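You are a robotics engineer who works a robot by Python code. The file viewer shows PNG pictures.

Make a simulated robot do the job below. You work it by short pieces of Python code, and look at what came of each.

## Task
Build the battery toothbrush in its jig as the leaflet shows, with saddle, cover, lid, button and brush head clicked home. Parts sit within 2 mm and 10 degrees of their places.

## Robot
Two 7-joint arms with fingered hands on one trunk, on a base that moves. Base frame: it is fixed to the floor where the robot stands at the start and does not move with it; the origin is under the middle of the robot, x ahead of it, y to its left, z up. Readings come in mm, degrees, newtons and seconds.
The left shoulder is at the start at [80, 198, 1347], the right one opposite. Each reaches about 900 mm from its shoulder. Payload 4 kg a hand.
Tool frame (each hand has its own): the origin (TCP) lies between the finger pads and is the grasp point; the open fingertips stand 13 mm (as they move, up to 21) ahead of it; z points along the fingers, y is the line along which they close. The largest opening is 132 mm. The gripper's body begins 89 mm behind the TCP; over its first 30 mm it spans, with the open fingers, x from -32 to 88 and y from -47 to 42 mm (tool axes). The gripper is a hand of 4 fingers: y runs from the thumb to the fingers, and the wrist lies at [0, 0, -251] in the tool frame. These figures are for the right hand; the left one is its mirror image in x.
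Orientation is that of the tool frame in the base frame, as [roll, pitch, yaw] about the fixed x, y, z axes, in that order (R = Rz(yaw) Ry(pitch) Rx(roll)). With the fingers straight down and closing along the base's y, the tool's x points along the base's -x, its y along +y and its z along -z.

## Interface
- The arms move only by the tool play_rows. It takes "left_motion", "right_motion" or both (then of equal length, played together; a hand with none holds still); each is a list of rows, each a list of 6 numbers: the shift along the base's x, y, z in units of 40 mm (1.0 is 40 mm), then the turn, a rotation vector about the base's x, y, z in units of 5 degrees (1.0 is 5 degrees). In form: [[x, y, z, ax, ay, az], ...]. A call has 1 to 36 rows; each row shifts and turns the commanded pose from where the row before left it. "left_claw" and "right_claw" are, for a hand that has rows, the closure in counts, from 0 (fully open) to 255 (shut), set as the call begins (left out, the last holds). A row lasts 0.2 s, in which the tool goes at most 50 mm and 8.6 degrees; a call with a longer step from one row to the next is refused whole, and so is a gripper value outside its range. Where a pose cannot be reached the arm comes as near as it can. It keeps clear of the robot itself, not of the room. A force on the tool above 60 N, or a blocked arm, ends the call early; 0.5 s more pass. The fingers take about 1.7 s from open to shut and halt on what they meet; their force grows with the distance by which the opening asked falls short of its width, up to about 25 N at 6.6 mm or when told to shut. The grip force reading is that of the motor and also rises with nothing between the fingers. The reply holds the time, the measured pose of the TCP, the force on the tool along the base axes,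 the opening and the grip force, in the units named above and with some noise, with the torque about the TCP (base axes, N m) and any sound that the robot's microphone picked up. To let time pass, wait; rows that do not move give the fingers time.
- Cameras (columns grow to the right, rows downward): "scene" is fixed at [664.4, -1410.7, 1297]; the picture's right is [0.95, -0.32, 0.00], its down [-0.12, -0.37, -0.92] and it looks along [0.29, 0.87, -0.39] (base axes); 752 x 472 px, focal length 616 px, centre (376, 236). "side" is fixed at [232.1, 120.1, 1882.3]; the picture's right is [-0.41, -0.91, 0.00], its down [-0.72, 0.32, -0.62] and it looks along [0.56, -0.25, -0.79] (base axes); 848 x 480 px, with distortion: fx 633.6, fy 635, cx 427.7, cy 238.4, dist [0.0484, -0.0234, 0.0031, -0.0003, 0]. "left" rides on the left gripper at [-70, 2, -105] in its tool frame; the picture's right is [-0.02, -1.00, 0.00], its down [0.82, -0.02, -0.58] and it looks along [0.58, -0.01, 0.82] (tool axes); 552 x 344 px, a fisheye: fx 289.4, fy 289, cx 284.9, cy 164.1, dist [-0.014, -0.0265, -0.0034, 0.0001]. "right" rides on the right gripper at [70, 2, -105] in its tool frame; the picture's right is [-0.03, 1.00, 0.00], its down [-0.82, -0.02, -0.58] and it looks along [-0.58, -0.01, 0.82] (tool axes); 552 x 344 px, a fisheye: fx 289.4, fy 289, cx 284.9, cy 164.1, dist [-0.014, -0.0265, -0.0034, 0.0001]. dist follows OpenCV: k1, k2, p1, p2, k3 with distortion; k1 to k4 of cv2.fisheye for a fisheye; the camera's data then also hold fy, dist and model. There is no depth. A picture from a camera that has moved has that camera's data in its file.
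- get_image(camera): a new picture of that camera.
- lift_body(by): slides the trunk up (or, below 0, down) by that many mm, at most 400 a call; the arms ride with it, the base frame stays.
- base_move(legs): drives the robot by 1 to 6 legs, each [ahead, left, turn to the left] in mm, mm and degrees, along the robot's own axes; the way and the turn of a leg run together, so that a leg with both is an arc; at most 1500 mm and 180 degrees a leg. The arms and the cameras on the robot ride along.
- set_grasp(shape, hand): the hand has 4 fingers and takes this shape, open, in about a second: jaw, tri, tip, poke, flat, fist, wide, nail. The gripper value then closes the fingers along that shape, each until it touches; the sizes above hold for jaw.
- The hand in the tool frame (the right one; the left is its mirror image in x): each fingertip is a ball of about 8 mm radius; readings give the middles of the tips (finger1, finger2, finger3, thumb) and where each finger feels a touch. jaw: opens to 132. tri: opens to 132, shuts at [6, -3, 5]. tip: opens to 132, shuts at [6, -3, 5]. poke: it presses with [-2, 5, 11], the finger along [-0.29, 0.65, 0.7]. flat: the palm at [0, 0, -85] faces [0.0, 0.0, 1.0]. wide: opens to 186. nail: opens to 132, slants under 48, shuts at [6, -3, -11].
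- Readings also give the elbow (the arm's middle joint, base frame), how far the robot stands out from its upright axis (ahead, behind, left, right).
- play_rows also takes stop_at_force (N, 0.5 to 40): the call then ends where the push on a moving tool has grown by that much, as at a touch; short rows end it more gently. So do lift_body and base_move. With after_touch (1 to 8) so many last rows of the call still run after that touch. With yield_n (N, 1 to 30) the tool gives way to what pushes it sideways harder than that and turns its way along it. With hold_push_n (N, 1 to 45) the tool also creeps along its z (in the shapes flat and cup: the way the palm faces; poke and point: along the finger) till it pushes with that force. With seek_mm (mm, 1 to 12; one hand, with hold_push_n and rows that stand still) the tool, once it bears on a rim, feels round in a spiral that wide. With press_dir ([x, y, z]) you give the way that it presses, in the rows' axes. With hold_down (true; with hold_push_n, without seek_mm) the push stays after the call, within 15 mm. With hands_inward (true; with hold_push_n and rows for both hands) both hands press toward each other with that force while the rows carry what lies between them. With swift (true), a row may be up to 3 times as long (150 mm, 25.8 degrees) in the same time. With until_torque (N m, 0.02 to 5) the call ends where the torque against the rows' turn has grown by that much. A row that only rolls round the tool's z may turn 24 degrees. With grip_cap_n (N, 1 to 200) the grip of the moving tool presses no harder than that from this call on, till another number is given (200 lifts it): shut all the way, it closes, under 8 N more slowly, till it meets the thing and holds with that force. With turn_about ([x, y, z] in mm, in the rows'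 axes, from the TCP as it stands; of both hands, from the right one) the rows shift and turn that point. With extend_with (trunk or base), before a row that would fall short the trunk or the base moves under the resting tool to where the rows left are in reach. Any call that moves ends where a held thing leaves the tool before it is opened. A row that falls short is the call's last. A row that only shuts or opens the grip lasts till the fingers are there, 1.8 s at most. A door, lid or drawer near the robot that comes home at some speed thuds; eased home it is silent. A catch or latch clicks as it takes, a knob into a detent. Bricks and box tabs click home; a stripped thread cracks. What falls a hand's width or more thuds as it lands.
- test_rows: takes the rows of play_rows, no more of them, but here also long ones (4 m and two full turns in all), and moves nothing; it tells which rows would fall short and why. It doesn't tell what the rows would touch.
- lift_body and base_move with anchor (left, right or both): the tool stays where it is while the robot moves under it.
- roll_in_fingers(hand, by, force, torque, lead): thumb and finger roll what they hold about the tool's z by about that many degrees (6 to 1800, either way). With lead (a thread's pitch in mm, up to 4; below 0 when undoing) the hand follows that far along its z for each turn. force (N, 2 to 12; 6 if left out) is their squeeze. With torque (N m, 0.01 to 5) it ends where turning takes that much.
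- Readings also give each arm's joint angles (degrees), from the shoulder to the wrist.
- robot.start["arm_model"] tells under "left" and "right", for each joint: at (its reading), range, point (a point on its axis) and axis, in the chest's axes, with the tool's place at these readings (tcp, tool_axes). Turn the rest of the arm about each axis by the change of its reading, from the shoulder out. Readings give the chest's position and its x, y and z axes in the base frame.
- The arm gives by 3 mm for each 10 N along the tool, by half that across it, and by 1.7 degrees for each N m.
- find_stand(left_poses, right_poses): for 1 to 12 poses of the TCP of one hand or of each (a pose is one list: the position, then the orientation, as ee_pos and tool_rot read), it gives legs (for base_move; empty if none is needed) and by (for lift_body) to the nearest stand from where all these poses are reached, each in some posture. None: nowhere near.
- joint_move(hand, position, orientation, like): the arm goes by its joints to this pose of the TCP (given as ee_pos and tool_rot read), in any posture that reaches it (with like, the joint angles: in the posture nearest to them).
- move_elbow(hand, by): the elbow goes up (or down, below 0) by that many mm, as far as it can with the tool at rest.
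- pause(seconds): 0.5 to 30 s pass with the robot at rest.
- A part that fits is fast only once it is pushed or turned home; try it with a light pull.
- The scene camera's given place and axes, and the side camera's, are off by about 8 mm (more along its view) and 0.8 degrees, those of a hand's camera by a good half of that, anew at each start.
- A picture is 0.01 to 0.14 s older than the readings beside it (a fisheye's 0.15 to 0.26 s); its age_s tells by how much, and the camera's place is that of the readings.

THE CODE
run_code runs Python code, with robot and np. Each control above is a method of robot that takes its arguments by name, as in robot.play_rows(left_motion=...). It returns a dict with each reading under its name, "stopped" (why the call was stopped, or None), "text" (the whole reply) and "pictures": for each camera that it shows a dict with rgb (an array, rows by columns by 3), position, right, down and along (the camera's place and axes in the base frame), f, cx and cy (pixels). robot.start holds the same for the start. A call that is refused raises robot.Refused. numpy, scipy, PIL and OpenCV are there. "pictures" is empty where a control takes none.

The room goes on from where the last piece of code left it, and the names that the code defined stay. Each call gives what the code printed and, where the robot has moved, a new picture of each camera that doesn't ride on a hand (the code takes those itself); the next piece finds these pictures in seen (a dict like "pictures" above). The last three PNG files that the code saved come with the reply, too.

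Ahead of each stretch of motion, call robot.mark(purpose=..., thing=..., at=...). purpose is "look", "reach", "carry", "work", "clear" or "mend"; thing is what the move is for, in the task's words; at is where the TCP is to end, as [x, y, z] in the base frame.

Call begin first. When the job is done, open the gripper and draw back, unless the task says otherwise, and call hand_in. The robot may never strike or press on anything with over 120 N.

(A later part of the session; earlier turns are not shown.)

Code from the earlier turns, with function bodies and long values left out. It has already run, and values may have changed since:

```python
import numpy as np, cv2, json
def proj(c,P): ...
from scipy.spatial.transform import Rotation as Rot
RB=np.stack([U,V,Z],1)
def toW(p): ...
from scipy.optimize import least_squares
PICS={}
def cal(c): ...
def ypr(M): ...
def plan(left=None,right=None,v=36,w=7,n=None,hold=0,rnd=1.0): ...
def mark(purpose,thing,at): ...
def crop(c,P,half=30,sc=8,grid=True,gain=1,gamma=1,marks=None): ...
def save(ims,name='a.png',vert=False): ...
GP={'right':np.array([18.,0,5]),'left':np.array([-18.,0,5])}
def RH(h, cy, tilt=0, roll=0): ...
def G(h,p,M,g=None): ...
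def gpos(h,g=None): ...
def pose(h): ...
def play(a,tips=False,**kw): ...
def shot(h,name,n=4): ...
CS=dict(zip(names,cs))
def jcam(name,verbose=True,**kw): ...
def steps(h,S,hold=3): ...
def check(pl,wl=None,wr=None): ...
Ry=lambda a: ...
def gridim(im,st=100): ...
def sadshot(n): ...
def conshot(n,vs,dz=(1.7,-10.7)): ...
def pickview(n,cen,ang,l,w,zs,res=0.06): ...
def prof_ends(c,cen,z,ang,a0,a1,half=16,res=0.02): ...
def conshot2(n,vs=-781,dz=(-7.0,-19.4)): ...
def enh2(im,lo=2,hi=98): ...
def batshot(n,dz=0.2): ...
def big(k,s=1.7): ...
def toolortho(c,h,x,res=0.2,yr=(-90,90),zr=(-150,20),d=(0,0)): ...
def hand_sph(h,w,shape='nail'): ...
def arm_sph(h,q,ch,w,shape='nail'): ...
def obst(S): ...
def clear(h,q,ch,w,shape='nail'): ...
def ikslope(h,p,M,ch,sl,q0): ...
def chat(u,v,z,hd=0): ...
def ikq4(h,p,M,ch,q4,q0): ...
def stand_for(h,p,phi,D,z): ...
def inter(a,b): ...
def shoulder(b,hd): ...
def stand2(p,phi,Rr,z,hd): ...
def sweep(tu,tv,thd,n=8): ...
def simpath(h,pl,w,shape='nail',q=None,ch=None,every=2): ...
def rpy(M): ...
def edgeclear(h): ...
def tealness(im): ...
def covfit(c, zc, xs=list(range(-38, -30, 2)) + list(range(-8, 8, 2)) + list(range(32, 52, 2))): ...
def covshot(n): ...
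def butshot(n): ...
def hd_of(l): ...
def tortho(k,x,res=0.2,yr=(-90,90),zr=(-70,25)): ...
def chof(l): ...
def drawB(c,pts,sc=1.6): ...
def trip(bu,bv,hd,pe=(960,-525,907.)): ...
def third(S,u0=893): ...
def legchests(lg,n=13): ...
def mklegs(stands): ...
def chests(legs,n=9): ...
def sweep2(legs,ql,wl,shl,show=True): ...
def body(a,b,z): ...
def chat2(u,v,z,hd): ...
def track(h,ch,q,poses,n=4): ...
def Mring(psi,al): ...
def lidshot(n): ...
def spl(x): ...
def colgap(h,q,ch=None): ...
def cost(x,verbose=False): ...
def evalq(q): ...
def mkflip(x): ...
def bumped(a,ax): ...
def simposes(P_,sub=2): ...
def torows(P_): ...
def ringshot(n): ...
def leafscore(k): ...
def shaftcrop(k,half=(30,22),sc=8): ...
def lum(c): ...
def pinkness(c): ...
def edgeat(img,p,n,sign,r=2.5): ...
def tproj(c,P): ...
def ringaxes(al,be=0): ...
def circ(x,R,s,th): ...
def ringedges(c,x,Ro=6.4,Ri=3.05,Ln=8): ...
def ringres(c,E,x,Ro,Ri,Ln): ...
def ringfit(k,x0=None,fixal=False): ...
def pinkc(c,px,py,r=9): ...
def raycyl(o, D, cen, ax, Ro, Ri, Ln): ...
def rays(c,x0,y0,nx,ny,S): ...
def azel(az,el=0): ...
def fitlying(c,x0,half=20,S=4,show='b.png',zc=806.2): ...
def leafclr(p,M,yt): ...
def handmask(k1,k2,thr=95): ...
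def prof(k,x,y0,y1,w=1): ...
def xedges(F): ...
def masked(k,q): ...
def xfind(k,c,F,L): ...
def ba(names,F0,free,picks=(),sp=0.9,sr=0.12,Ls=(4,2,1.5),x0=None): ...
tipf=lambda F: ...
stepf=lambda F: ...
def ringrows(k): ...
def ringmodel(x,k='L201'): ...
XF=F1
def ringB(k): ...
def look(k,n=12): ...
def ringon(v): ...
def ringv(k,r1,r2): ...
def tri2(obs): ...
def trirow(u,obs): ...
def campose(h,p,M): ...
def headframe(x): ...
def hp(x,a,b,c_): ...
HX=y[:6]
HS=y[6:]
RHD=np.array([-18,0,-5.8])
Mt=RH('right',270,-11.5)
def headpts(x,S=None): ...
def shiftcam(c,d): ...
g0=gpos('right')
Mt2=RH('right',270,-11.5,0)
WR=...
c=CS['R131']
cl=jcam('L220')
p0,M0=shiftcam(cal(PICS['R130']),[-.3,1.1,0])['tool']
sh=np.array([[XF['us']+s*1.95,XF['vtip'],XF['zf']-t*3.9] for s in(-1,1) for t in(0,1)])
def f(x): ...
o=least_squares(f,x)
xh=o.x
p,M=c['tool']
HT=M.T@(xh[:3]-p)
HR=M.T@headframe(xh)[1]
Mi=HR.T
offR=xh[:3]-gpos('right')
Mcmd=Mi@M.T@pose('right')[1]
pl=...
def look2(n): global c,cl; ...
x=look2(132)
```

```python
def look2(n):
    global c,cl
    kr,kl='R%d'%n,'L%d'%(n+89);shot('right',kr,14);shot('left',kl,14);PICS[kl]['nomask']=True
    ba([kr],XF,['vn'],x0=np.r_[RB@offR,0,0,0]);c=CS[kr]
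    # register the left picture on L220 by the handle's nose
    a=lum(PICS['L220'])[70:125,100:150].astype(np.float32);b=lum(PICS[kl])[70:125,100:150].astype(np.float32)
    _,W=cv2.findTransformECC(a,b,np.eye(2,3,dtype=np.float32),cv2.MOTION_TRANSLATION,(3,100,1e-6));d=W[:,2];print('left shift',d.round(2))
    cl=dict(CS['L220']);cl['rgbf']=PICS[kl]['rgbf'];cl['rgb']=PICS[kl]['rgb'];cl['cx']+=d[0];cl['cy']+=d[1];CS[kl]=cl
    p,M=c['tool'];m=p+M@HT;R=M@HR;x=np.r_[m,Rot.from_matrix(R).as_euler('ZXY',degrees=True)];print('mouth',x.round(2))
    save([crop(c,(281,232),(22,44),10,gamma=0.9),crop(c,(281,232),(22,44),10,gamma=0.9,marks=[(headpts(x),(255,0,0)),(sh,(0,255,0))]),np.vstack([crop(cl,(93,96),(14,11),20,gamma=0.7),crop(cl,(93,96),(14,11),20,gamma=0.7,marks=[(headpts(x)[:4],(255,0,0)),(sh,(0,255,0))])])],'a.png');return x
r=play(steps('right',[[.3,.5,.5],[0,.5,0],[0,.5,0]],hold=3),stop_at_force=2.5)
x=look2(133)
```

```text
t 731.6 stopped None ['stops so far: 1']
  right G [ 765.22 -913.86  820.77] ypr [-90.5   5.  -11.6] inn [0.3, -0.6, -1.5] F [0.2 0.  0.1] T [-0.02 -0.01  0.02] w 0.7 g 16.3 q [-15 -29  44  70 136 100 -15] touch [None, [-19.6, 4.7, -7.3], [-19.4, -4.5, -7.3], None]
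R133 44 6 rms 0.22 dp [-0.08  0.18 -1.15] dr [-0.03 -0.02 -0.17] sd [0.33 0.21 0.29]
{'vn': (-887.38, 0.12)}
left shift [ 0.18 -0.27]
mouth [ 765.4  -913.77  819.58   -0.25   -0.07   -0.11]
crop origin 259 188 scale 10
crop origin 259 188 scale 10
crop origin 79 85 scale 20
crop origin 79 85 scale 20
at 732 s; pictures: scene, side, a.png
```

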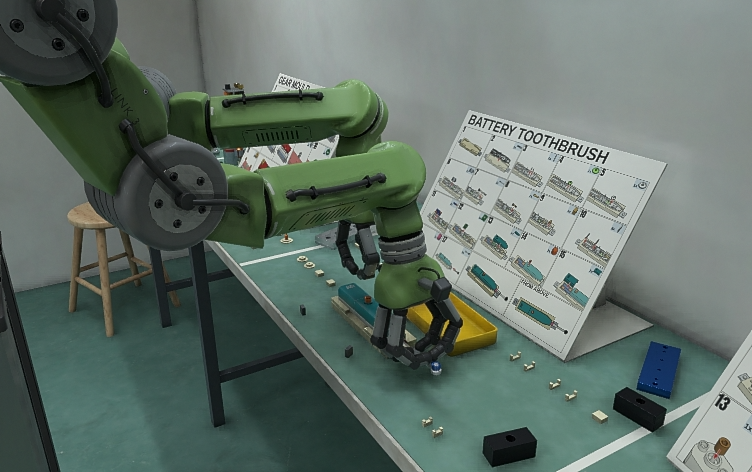

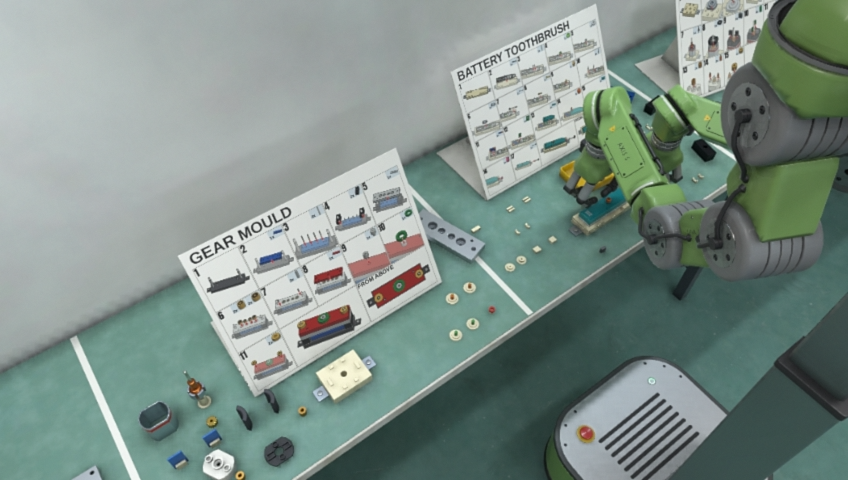

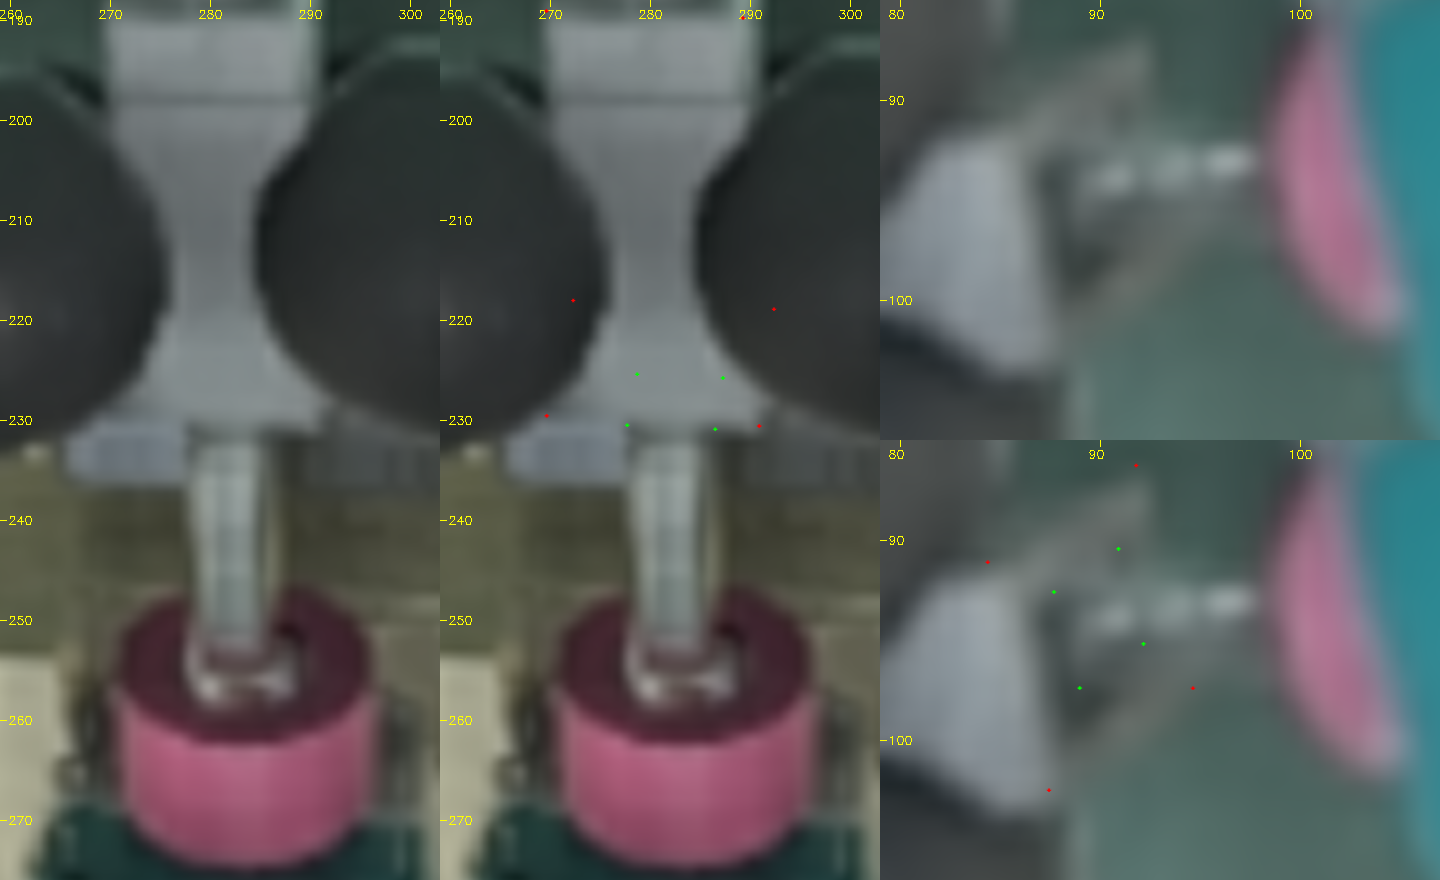

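```python
r=play(steps('right',[[-.35,.2,.6],[0,.6,0],[0,.7,0],[0,.8,0],[0,.8,0],[0,.8,0]],hold=3),stop_at_force=3)
x=look2(134)
```

```text
t 733.6 stopped None ['stops so far: 1']
  right G [ 764.99 -909.9   821.18] ypr [-90.6   5.  -11.6] inn [0.5, 0.3, -0.9] F [-0.1 -0.1  0.2] T [-0.02 -0.01  0.  ] w 0.7 g 16.4 q [-15 -29  44  70 136 101 -14] touch [None, [-20.1, 5.2, -7.0], [-20.6, -3.8, -7.0], None]
R134 45 6 rms 0.20 dp [ 0.15  0.32 -0.81] dr [-0.04  0.03 -0.25] sd [0.32 0.19 0.29]
{'vn': (-887.27, 0.11)}
left shift [ 0.25 -0.31]
mouth [ 765.41 -909.71  820.31   -0.36   -0.11   -0.09]
crop origin 259 188 scale 10
crop origin 259 188 scale 10
crop origin 79 85 scale 20
crop origin 79 85 scale 20
at 734 s; pictures: scene, side, a.png
```

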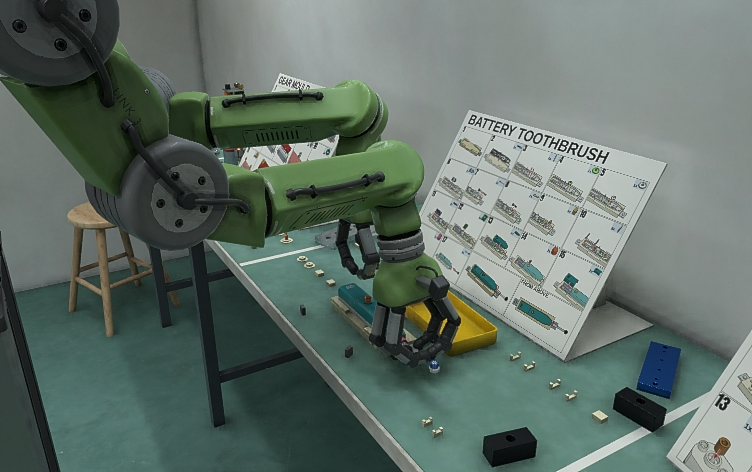

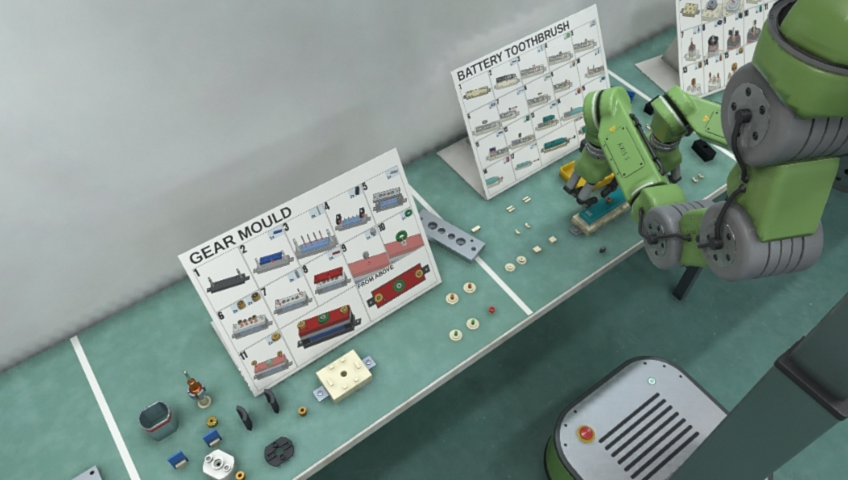

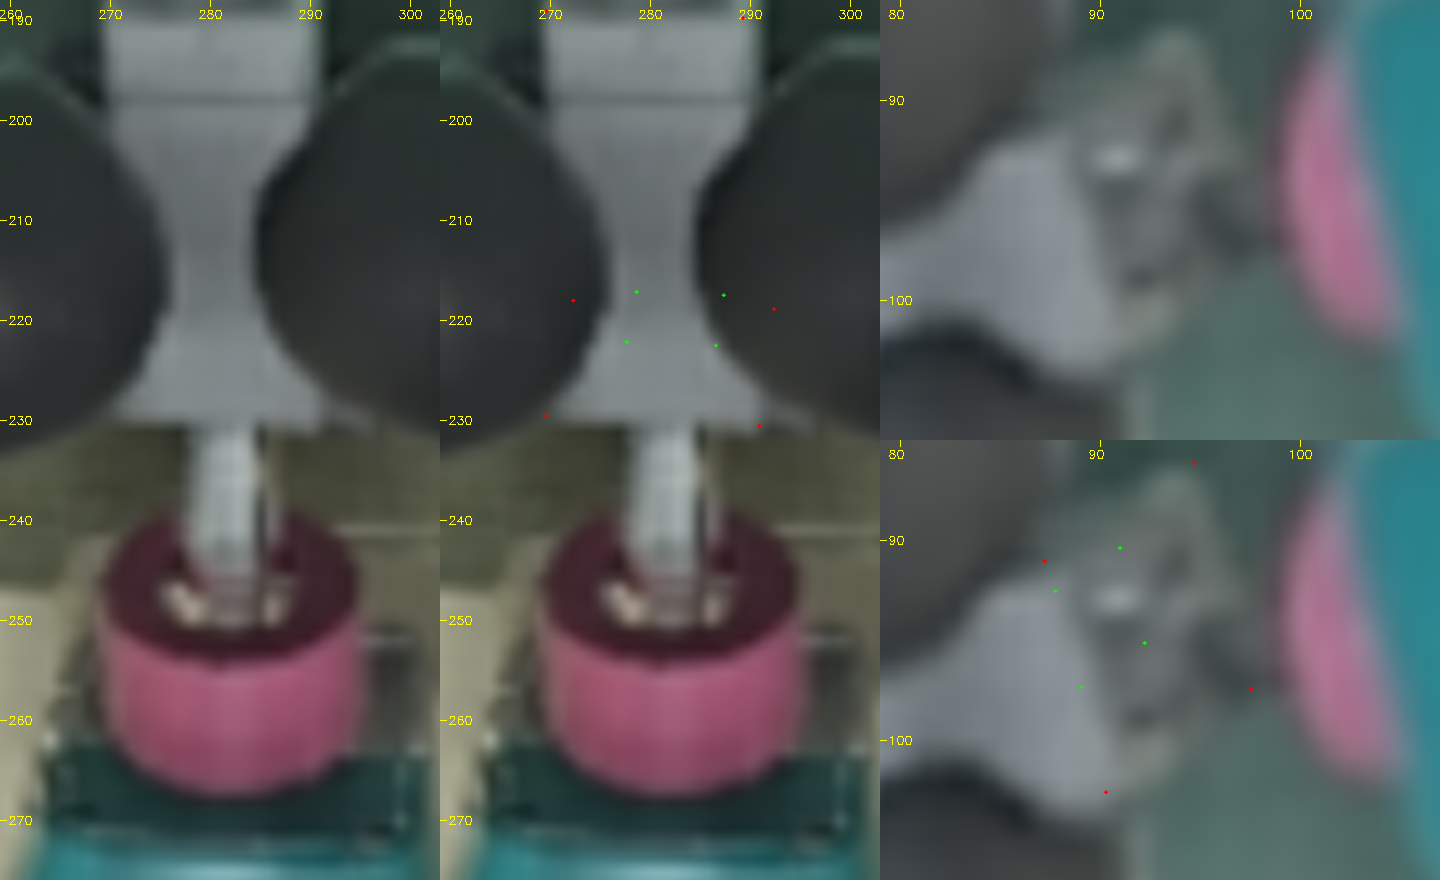

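```python
r=play(steps('right',[[-.4,1.2,0]]+[[0,1.5,0]]*4+[[0,1,0]]*7,hold=2),stop_at_force=4,grip_cap_n=20)
x=look2(135)
```

```text
t 735.1 stopped stopped in row 5 (right hand): the force on the tool changed by as much as was asked; the commanded pose now lies on the row's line, as far along as the tool got ['stops so far: 1', "stopped in row 5 (right hand): the force on the tool changed by as much as was asked; the commanded pose now lies on the row's line, as far along as the tool got"]
  right G [ 763.22 -905.1   821.98] ypr [-90.7   5.1 -11.7] inn ([-1.4, -9.4, 0.8], 'reset') F [ 0.8 -0.4  0.4] T [-0.02 -0.01 -0.01] w 0.1 g 20.4 q [-16 -29  44  70 136 101 -14] touch [None, [-20.7, 5.2, -6.3], [-19.5, -3.9, -7.7], None]
R135 42 15 rms 0.40 dp [ 0.64 -0.28 -1.13] dr [ 0.01 -0.05 -0.07] sd [0.31 0.2  0.28]
{'vn': (-887.21, 0.11)}
left shift [ 0.19 -0.4 ]
mouth [ 764.04 -905.38  820.88   -0.24   -0.15   -0.23]
crop origin 259 188 scale 10
crop origin 259 188 scale 10
crop origin 79 85 scale 20
crop origin 79 85 scale 20
at 735 s; pictures: scene, side, a.png
```

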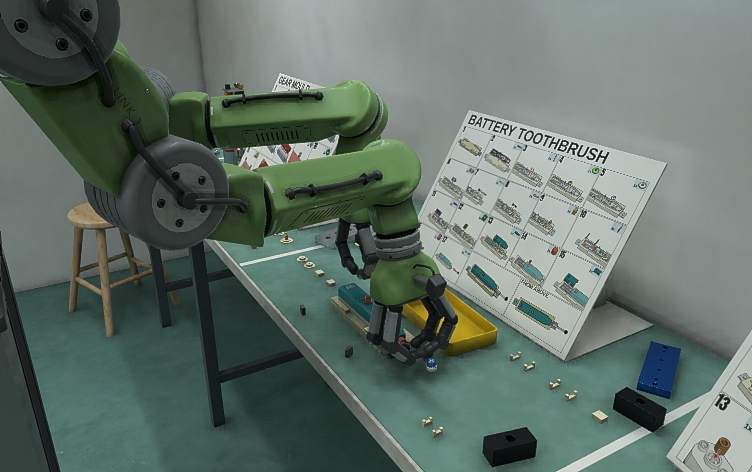

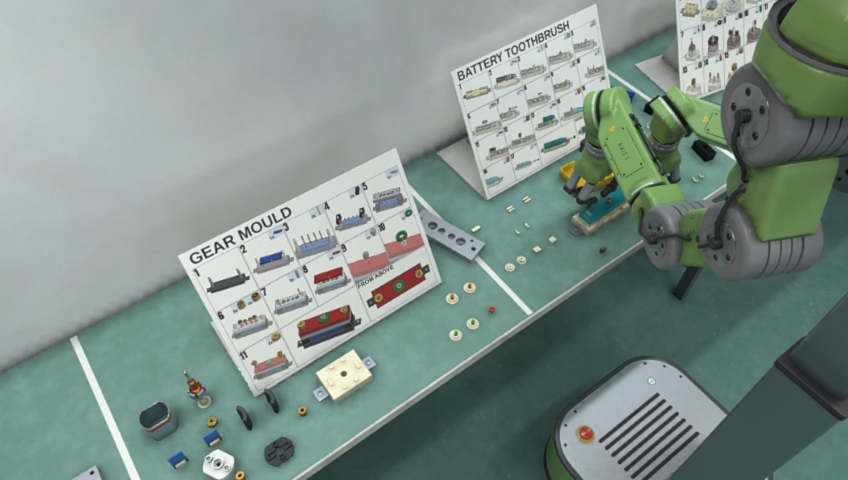

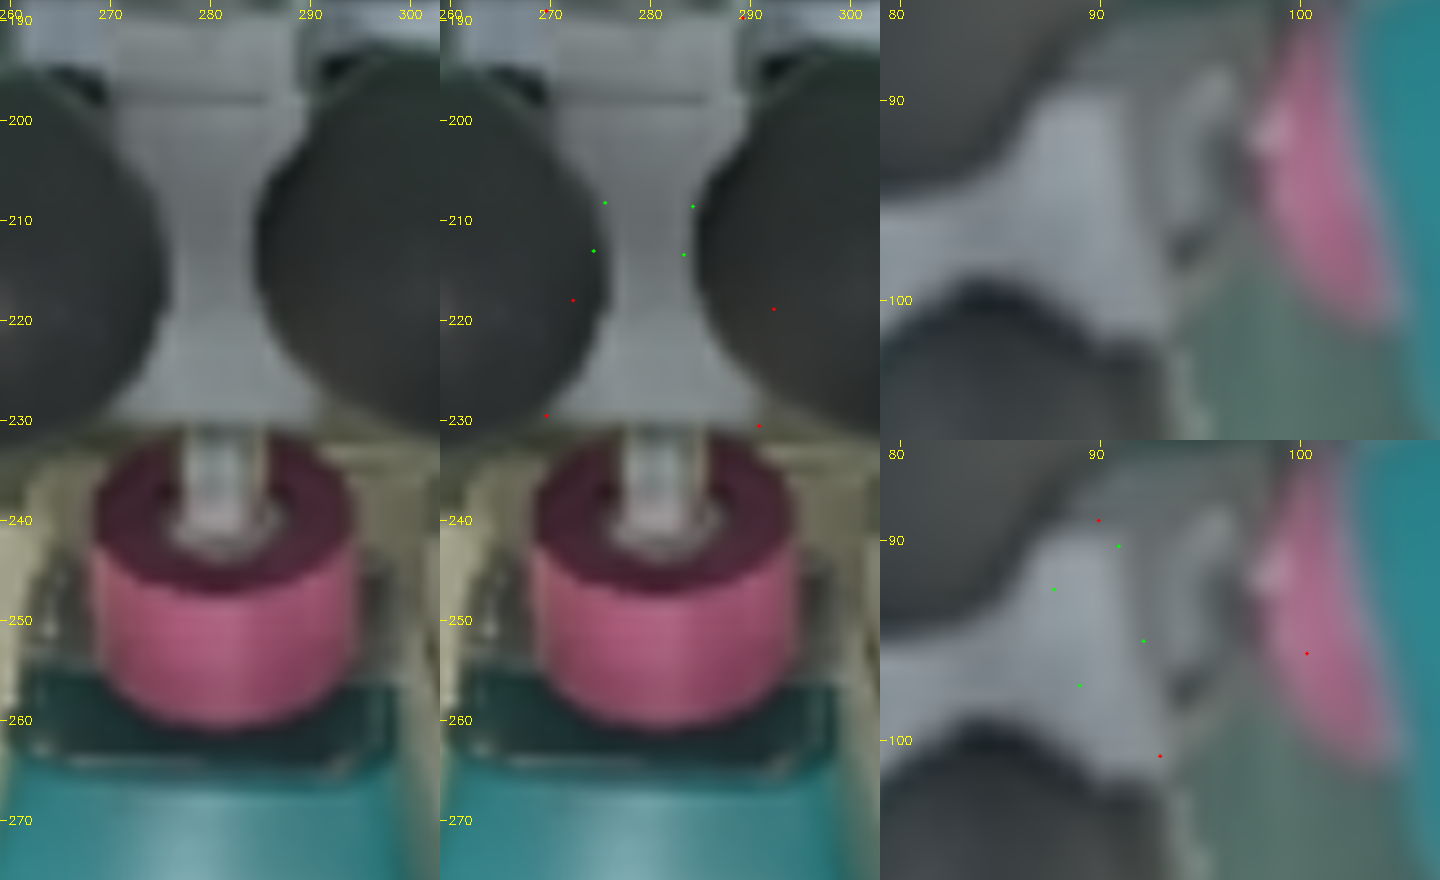

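```python
r=play(steps('right',[[.7,0,-.3],[0,.5,0],[0,.7,0],[0,.7,0]],hold=3),stop_at_force=6)
x=look2(136)
```

```text
t 736.8 stopped None ['stops so far: 1']
  right G [ 763.97 -903.69  821.5 ] ypr [-90.7   5.1 -11.7] inn [1.2, -1.6, -1.0] F [ 0.2 -3.1 -0.3] T [ 0.01  0.01 -0.03] w 0.1 g 19.9 q [-16 -28  44  70 136 101 -13] touch [None, [-21.2, 4.0, -5.3], [-19.8, -4.1, -7.1], None]
R136 43 13 rms 0.34 dp [ 1.15 -1.01 -0.94] dr [ 0.02 -0.1  -0.09] sd [0.37 0.2  0.27]
{'vn': (-889.13, 0.14)}
left shift [ 0.55 -0.33]
mouth [ 765.42 -904.69  820.6    -0.27   -0.14   -0.29]
crop origin 259 188 scale 10
crop origin 259 188 scale 10
crop origin 79 85 scale 20
crop origin 79 85 scale 20
at 737 s; pictures: scene, side, a.png
```

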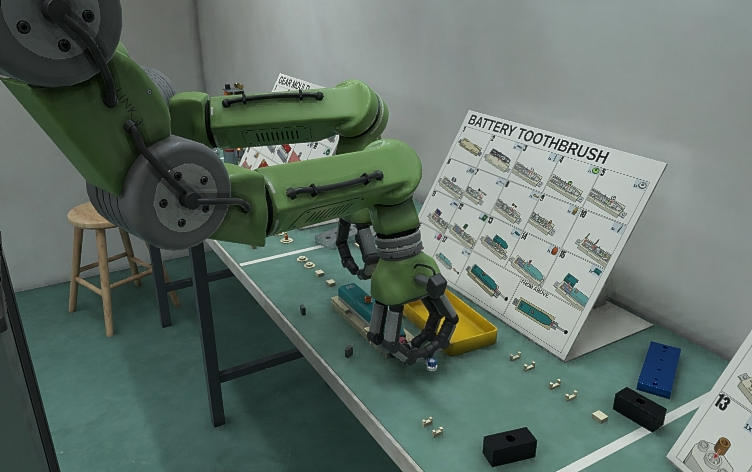

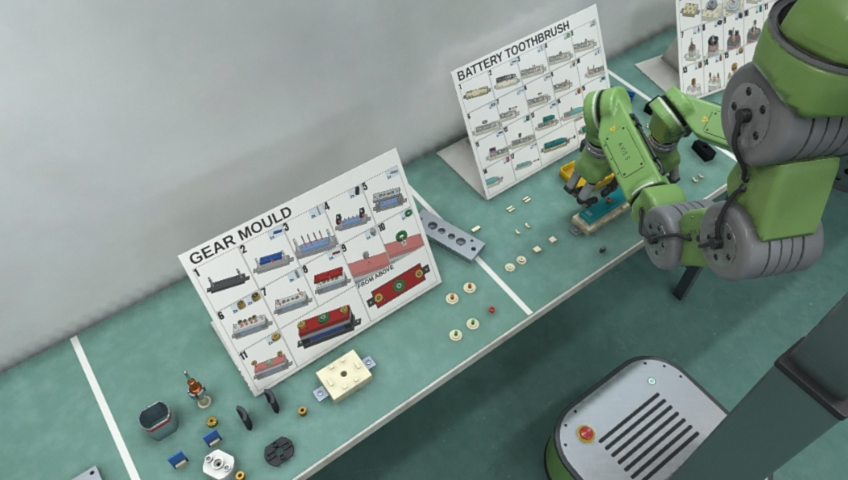

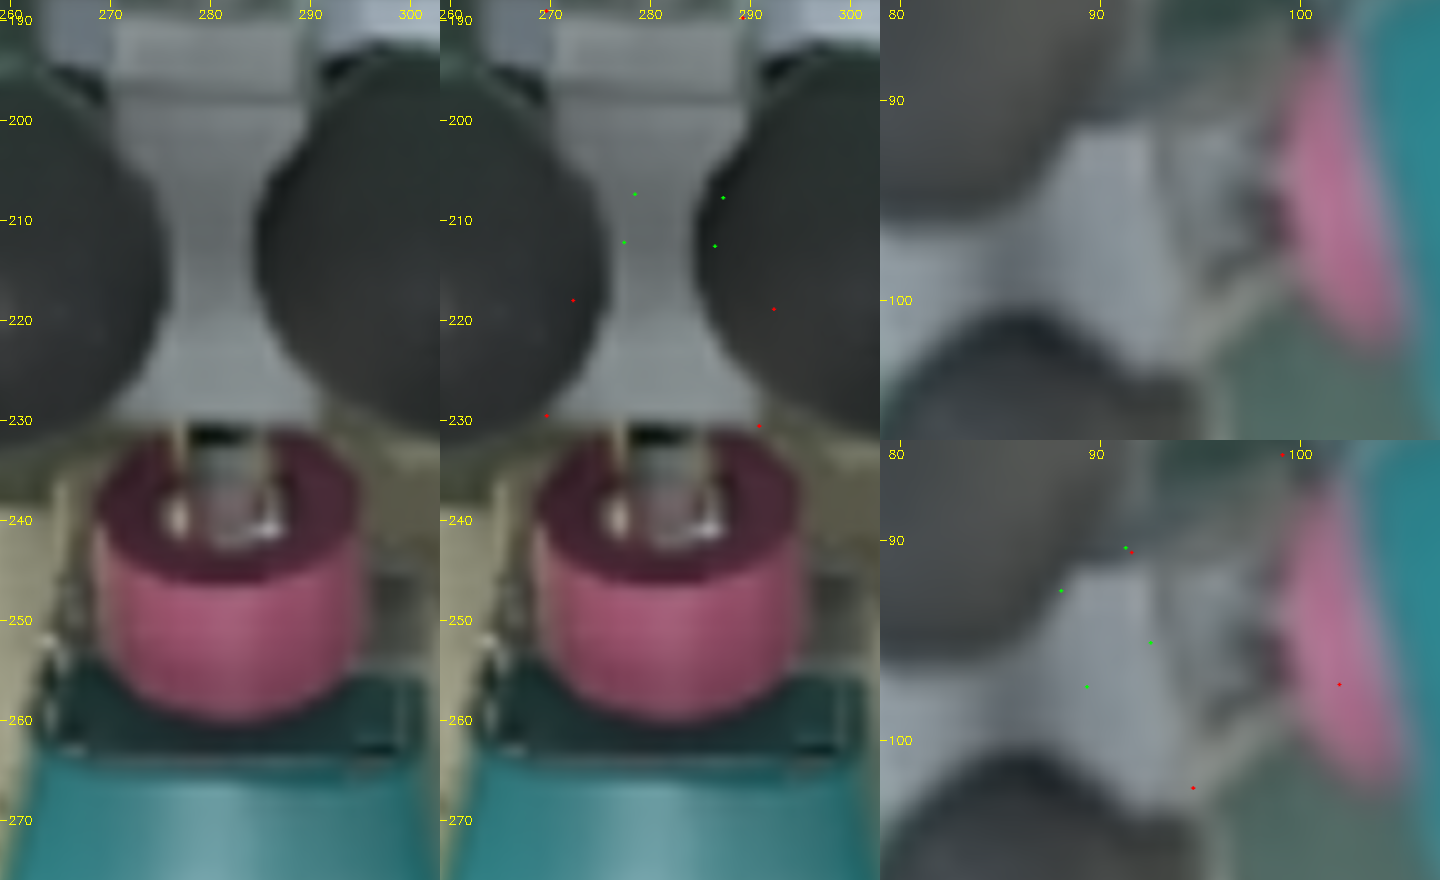

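```python
r=play(steps('right',[[-.25,.6,0]]+[[0,.6,0]]*6,hold=3),stop_at_force=10)
x=look2(137)
```

```text
t 739.0 stopped None ['stops so far: 1']
  right G [ 763.59 -899.78  821.64] ypr [-90.7   5.1 -11.7] inn [1.0, -0.7, -1.9] F [-0.6 -5.1  0.4] T [-0.03 -0.03  0.01] w 0.1 g 19.8 q [-17 -28  44  70 136 101 -13] touch [None, [-21.2, 5.2, -6.4], [-19.7, -4.1, -6.8], None]
R137 35 18 rms 0.46 dp [ 1.13 -1.41 -2.03] dr [ 0.13 -0.12 -0.05] sd [0.38 0.3  0.41]
{'vn': (-888.52, 0.23)}
left shift [ 1.17 -0.14]
mouth [ 765.02 -900.97  819.81   -0.23   -0.03   -0.31]
crop origin 259 188 scale 10
crop origin 259 188 scale 10
crop origin 79 85 scale 20
crop origin 79 85 scale 20
at 739 s; pictures: scene, side, a.png
```

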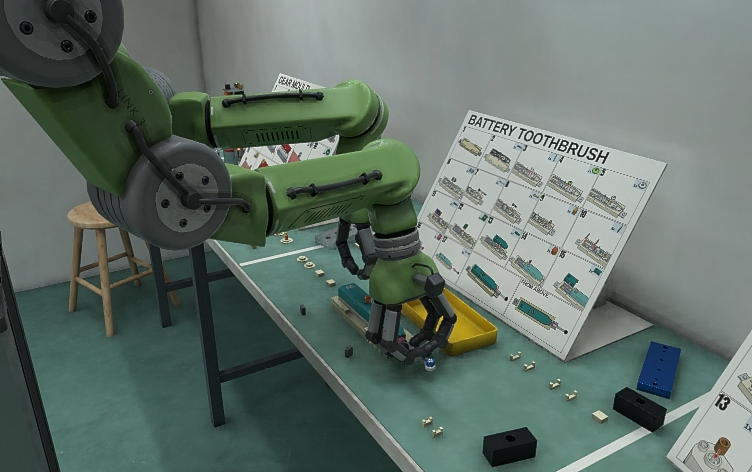

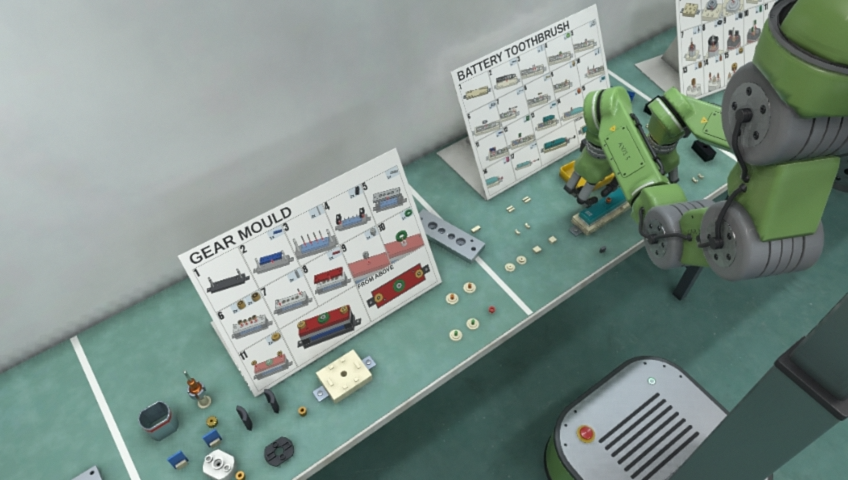

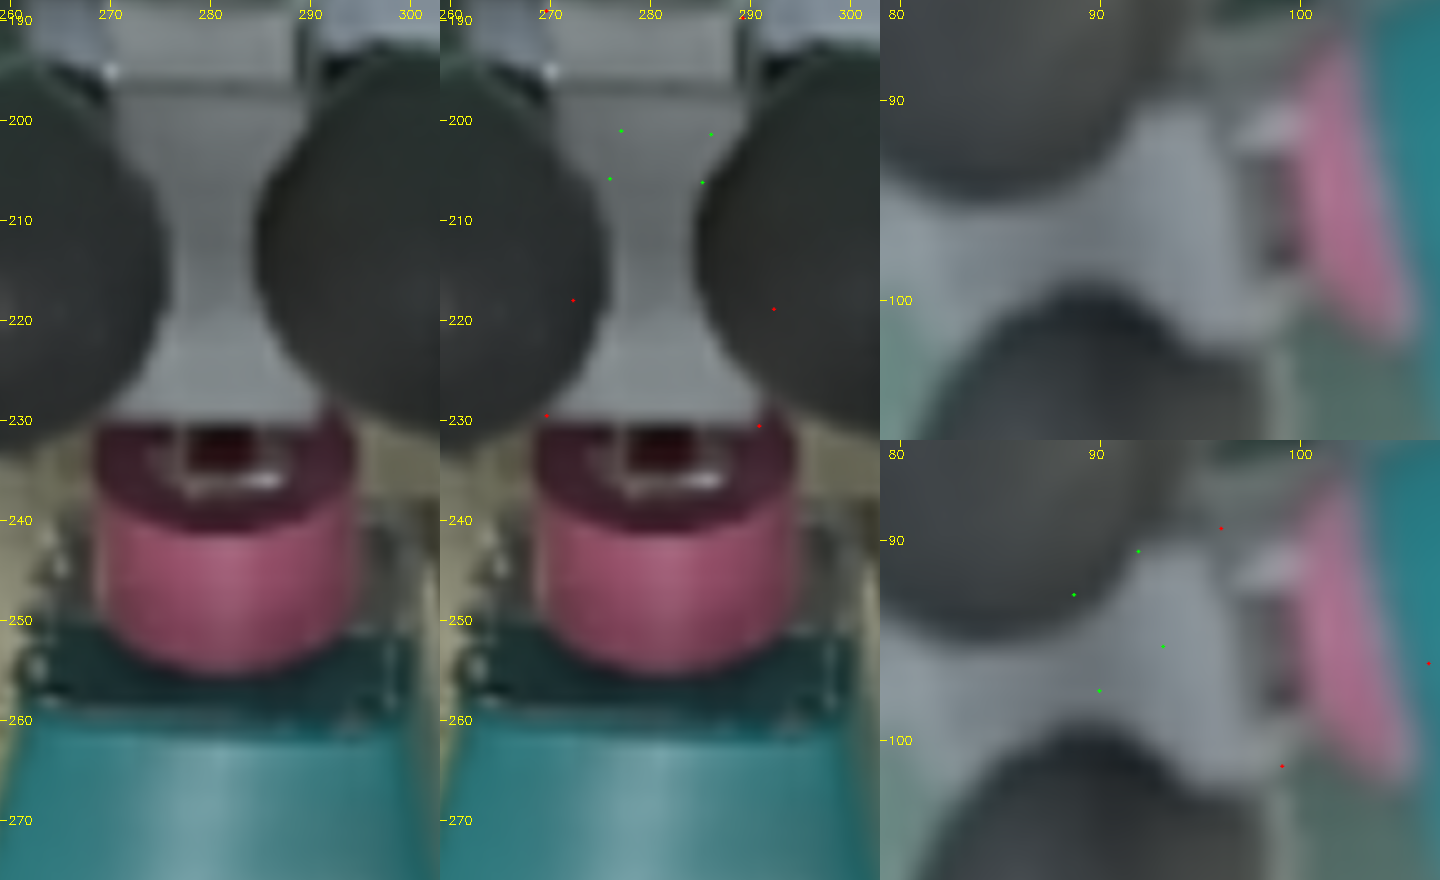

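```python
def reg(k0,k1,y0,y1,x0,x1):
    a=lum(PICS[k0])[y0:y1,x0:x1].astype(np.float32);b=lum(PICS[k1])[y0:y1,x0:x1].astype(np.float32)
    return cv2.findTransformECC(a,b,np.eye(2,3,dtype=np.float32),cv2.MOTION_TRANSLATION,(3,100,1e-6))[1][:,2].round(2)
for k in('L222','L224','L225','L226'):
    print(k,'tab',reg('L220',k,60,105,381,415),'jigmid',reg('L220',k,32,56,170,300),'button',reg('L220',k,84,120,205,240),'stripes',reg('L220',k,85,122,328,356),'nose',reg('L220',k,78,116,103,125))
save([crop(cal(PICS[k]),(240,85),(180,60),4,gamma=0.8) for k in('L222','L226')],'a.png',vert=True)
save([big('R137',2)],'b.png')
```

```text
L222 tab [-0.04  0.11] jigmid [-0.03 -0.32] button [0.46 0.13] stripes [-0.09  0.43] nose [0.19 0.14]
L224 tab [0.06 0.02] jigmid [ 0.05 -0.2 ] button [ 0.09 -0.04] stripes [0.07 0.49] nose [ 0.02 -0.25]
L225 tab [0.57 0.05] jigmid [ 0.59 -0.36] button [0.84 0.06] stripes [ 1.01 -0.05] nose [0.11 0.27]
L226 tab [0.98 0.13] jigmid [ 0.81 -0.61] button [1.19 0.26] stripes [1.44 0.27] nose [0.73 0.1 ]
crop origin 60 25 scale 4
crop origin 60 25 scale 4
at 739 s; pictures: a.png, b.png
```

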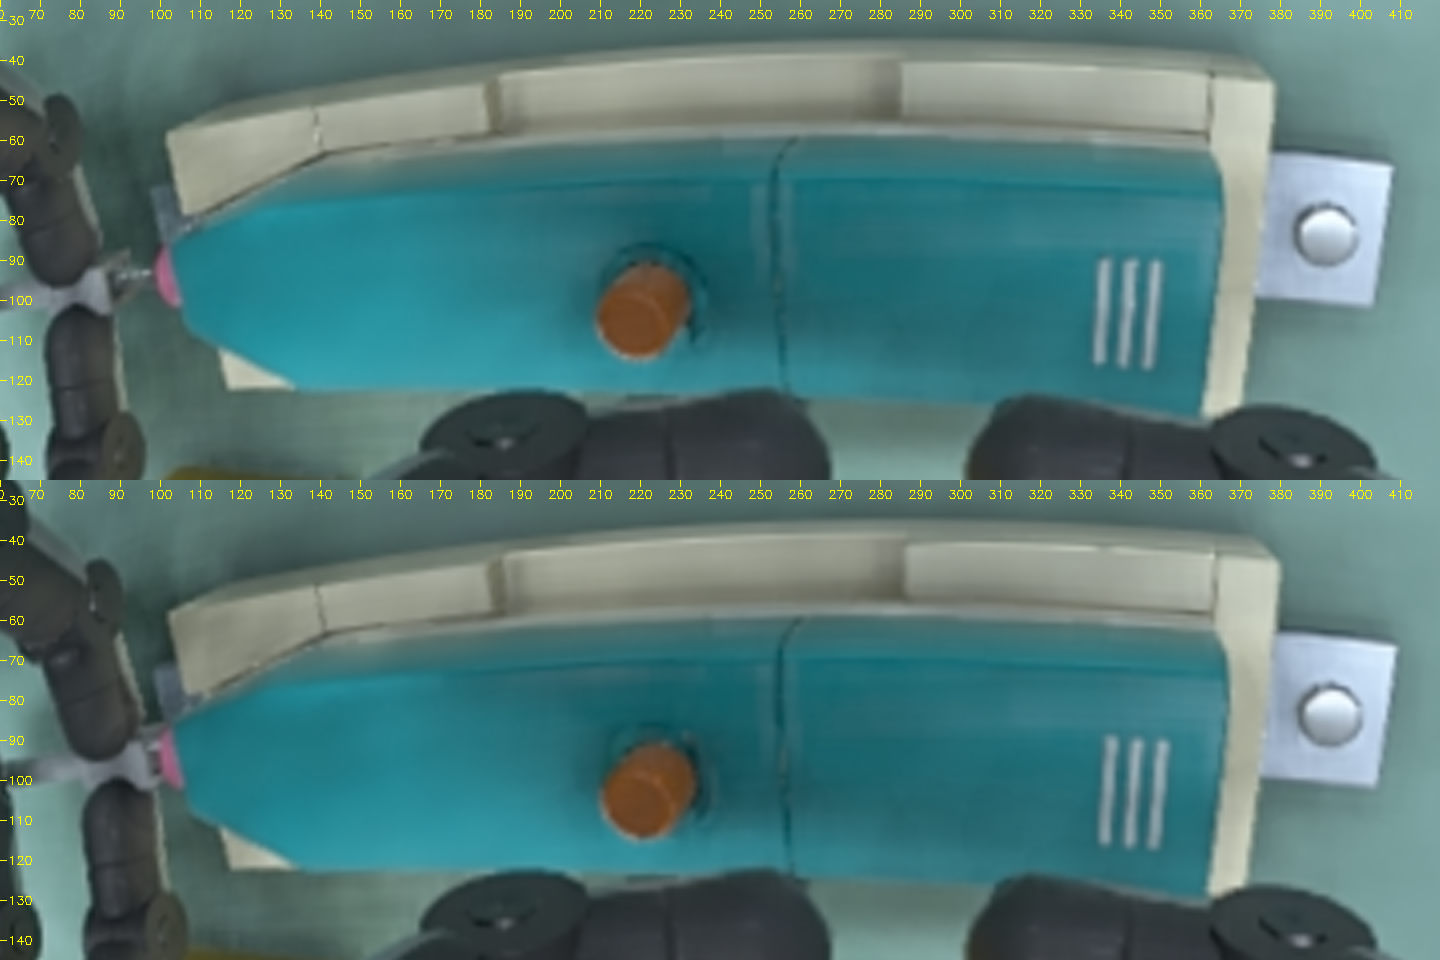

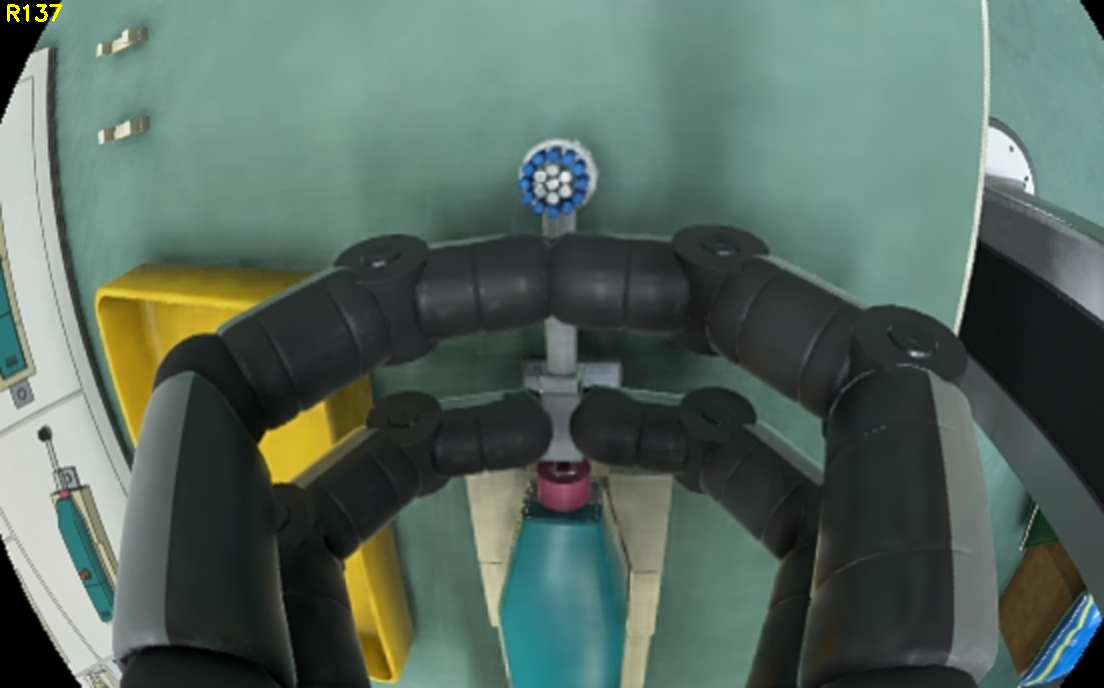

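```python
r=play(steps('right',[[0,.6,0]]*7,hold=3),stop_at_force=9)
x=look2(138)
```

```text
t 741.1 stopped None ['stops so far: 1']
  right G [ 764.39 -900.37  820.27] ypr [-90.7   5.1 -11.8] inn ([0.6, -4.0, -1.3], 'reset') F [  0.5 -10.2   0.8] T [ 0.03 -0.01  0.  ] w 0.1 g 20.6 q [-18 -28  44  69 136 102 -12] touch [None, [-21.1, 5.1, -5.3], [-19.5, -3.3, -6.3], None]
R138 34 19 rms 0.25 dp [ 0.55  0.98 -0.77] dr [ 0.05 -0.03 -0.03] sd [0.27 0.2  0.29]
{'vn': (-887.02, 0.13)}
left shift [ 1.89 -0.17]
mouth [ 765.04 -899.31  819.58   -0.29   -0.18   -0.27]
crop origin 259 188 scale 10
crop origin 259 188 scale 10
crop origin 79 85 scale 20
crop origin 79 85 scale 20
at 741 s; pictures: scene, side, a.png
```

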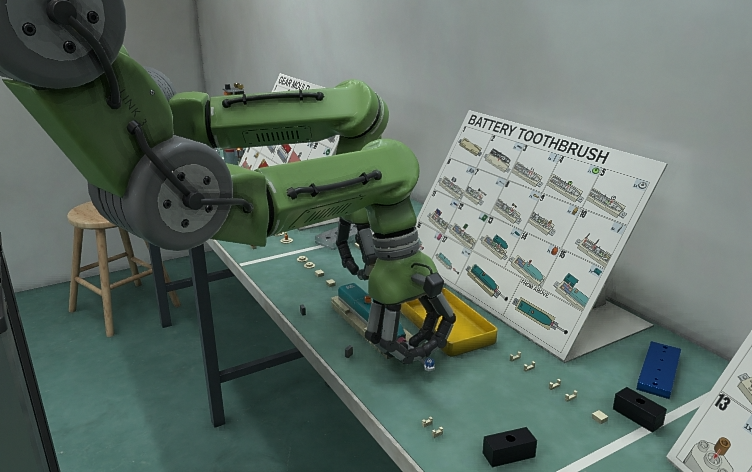

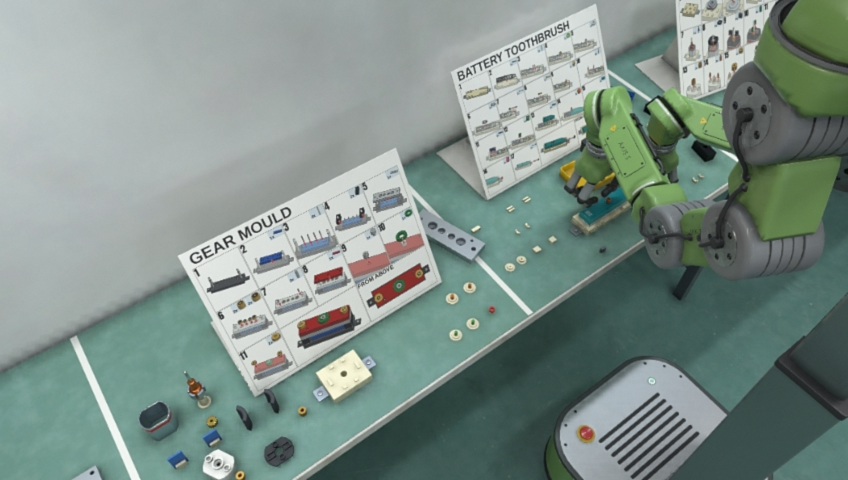

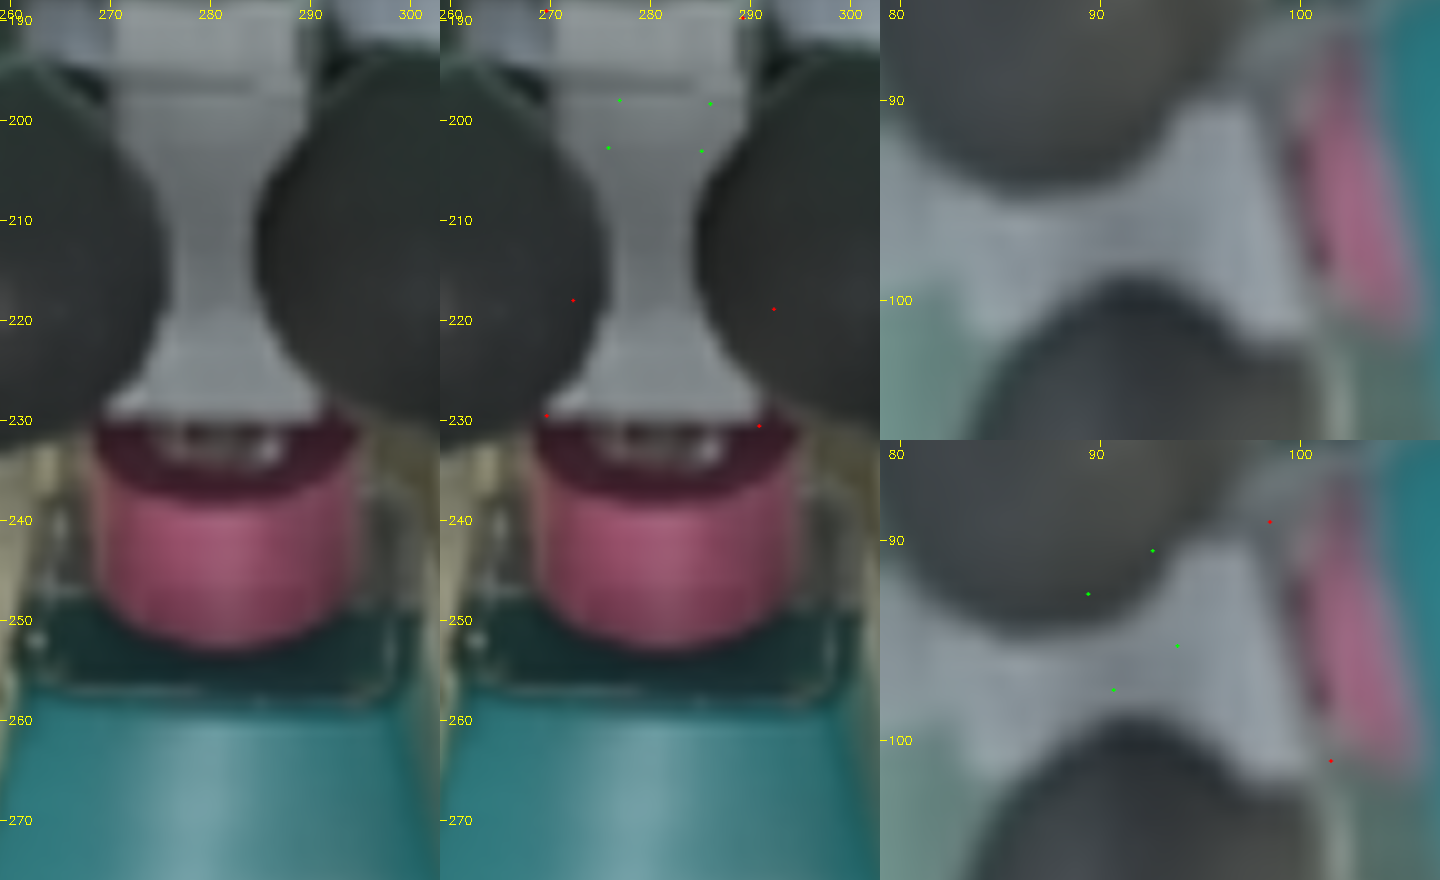

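```python
r=play(steps('right',[[0,.5,0]]*5,hold=3),stop_at_force=6)
x=look2(139)
```

```text
t 743.0 stopped None ['stops so far: 1']
  right G [ 764.29 -897.69  820.5 ] ypr [-90.7   5.1 -11.8] inn [1.1, 1.9, 0.4] F [-0.1 -9.1  1.4] T [0.09 0.03 0.03] w 0.0 g 20.7 q [-18 -28  44  69 136 102 -12] touch [None, [-20.1, 5.0, -6.1], [-19.2, -3.9, -7.9], None]
R139 29 14 rms 0.55 dp [ 0.98  1.56 -0.36] dr [ 0.1  -0.01 -0.06] sd [0.31 0.53 0.36]
{'vn': (-887.3, 0.37)}
left shift [ 2.23 -0.17]
mouth [ 765.37 -895.97  820.27   -0.32   -0.13   -0.25]
crop origin 259 188 scale 10
crop origin 259 188 scale 10
crop origin 79 85 scale 20
crop origin 79 85 scale 20
at 743 s; pictures: scene, side, a.png
```

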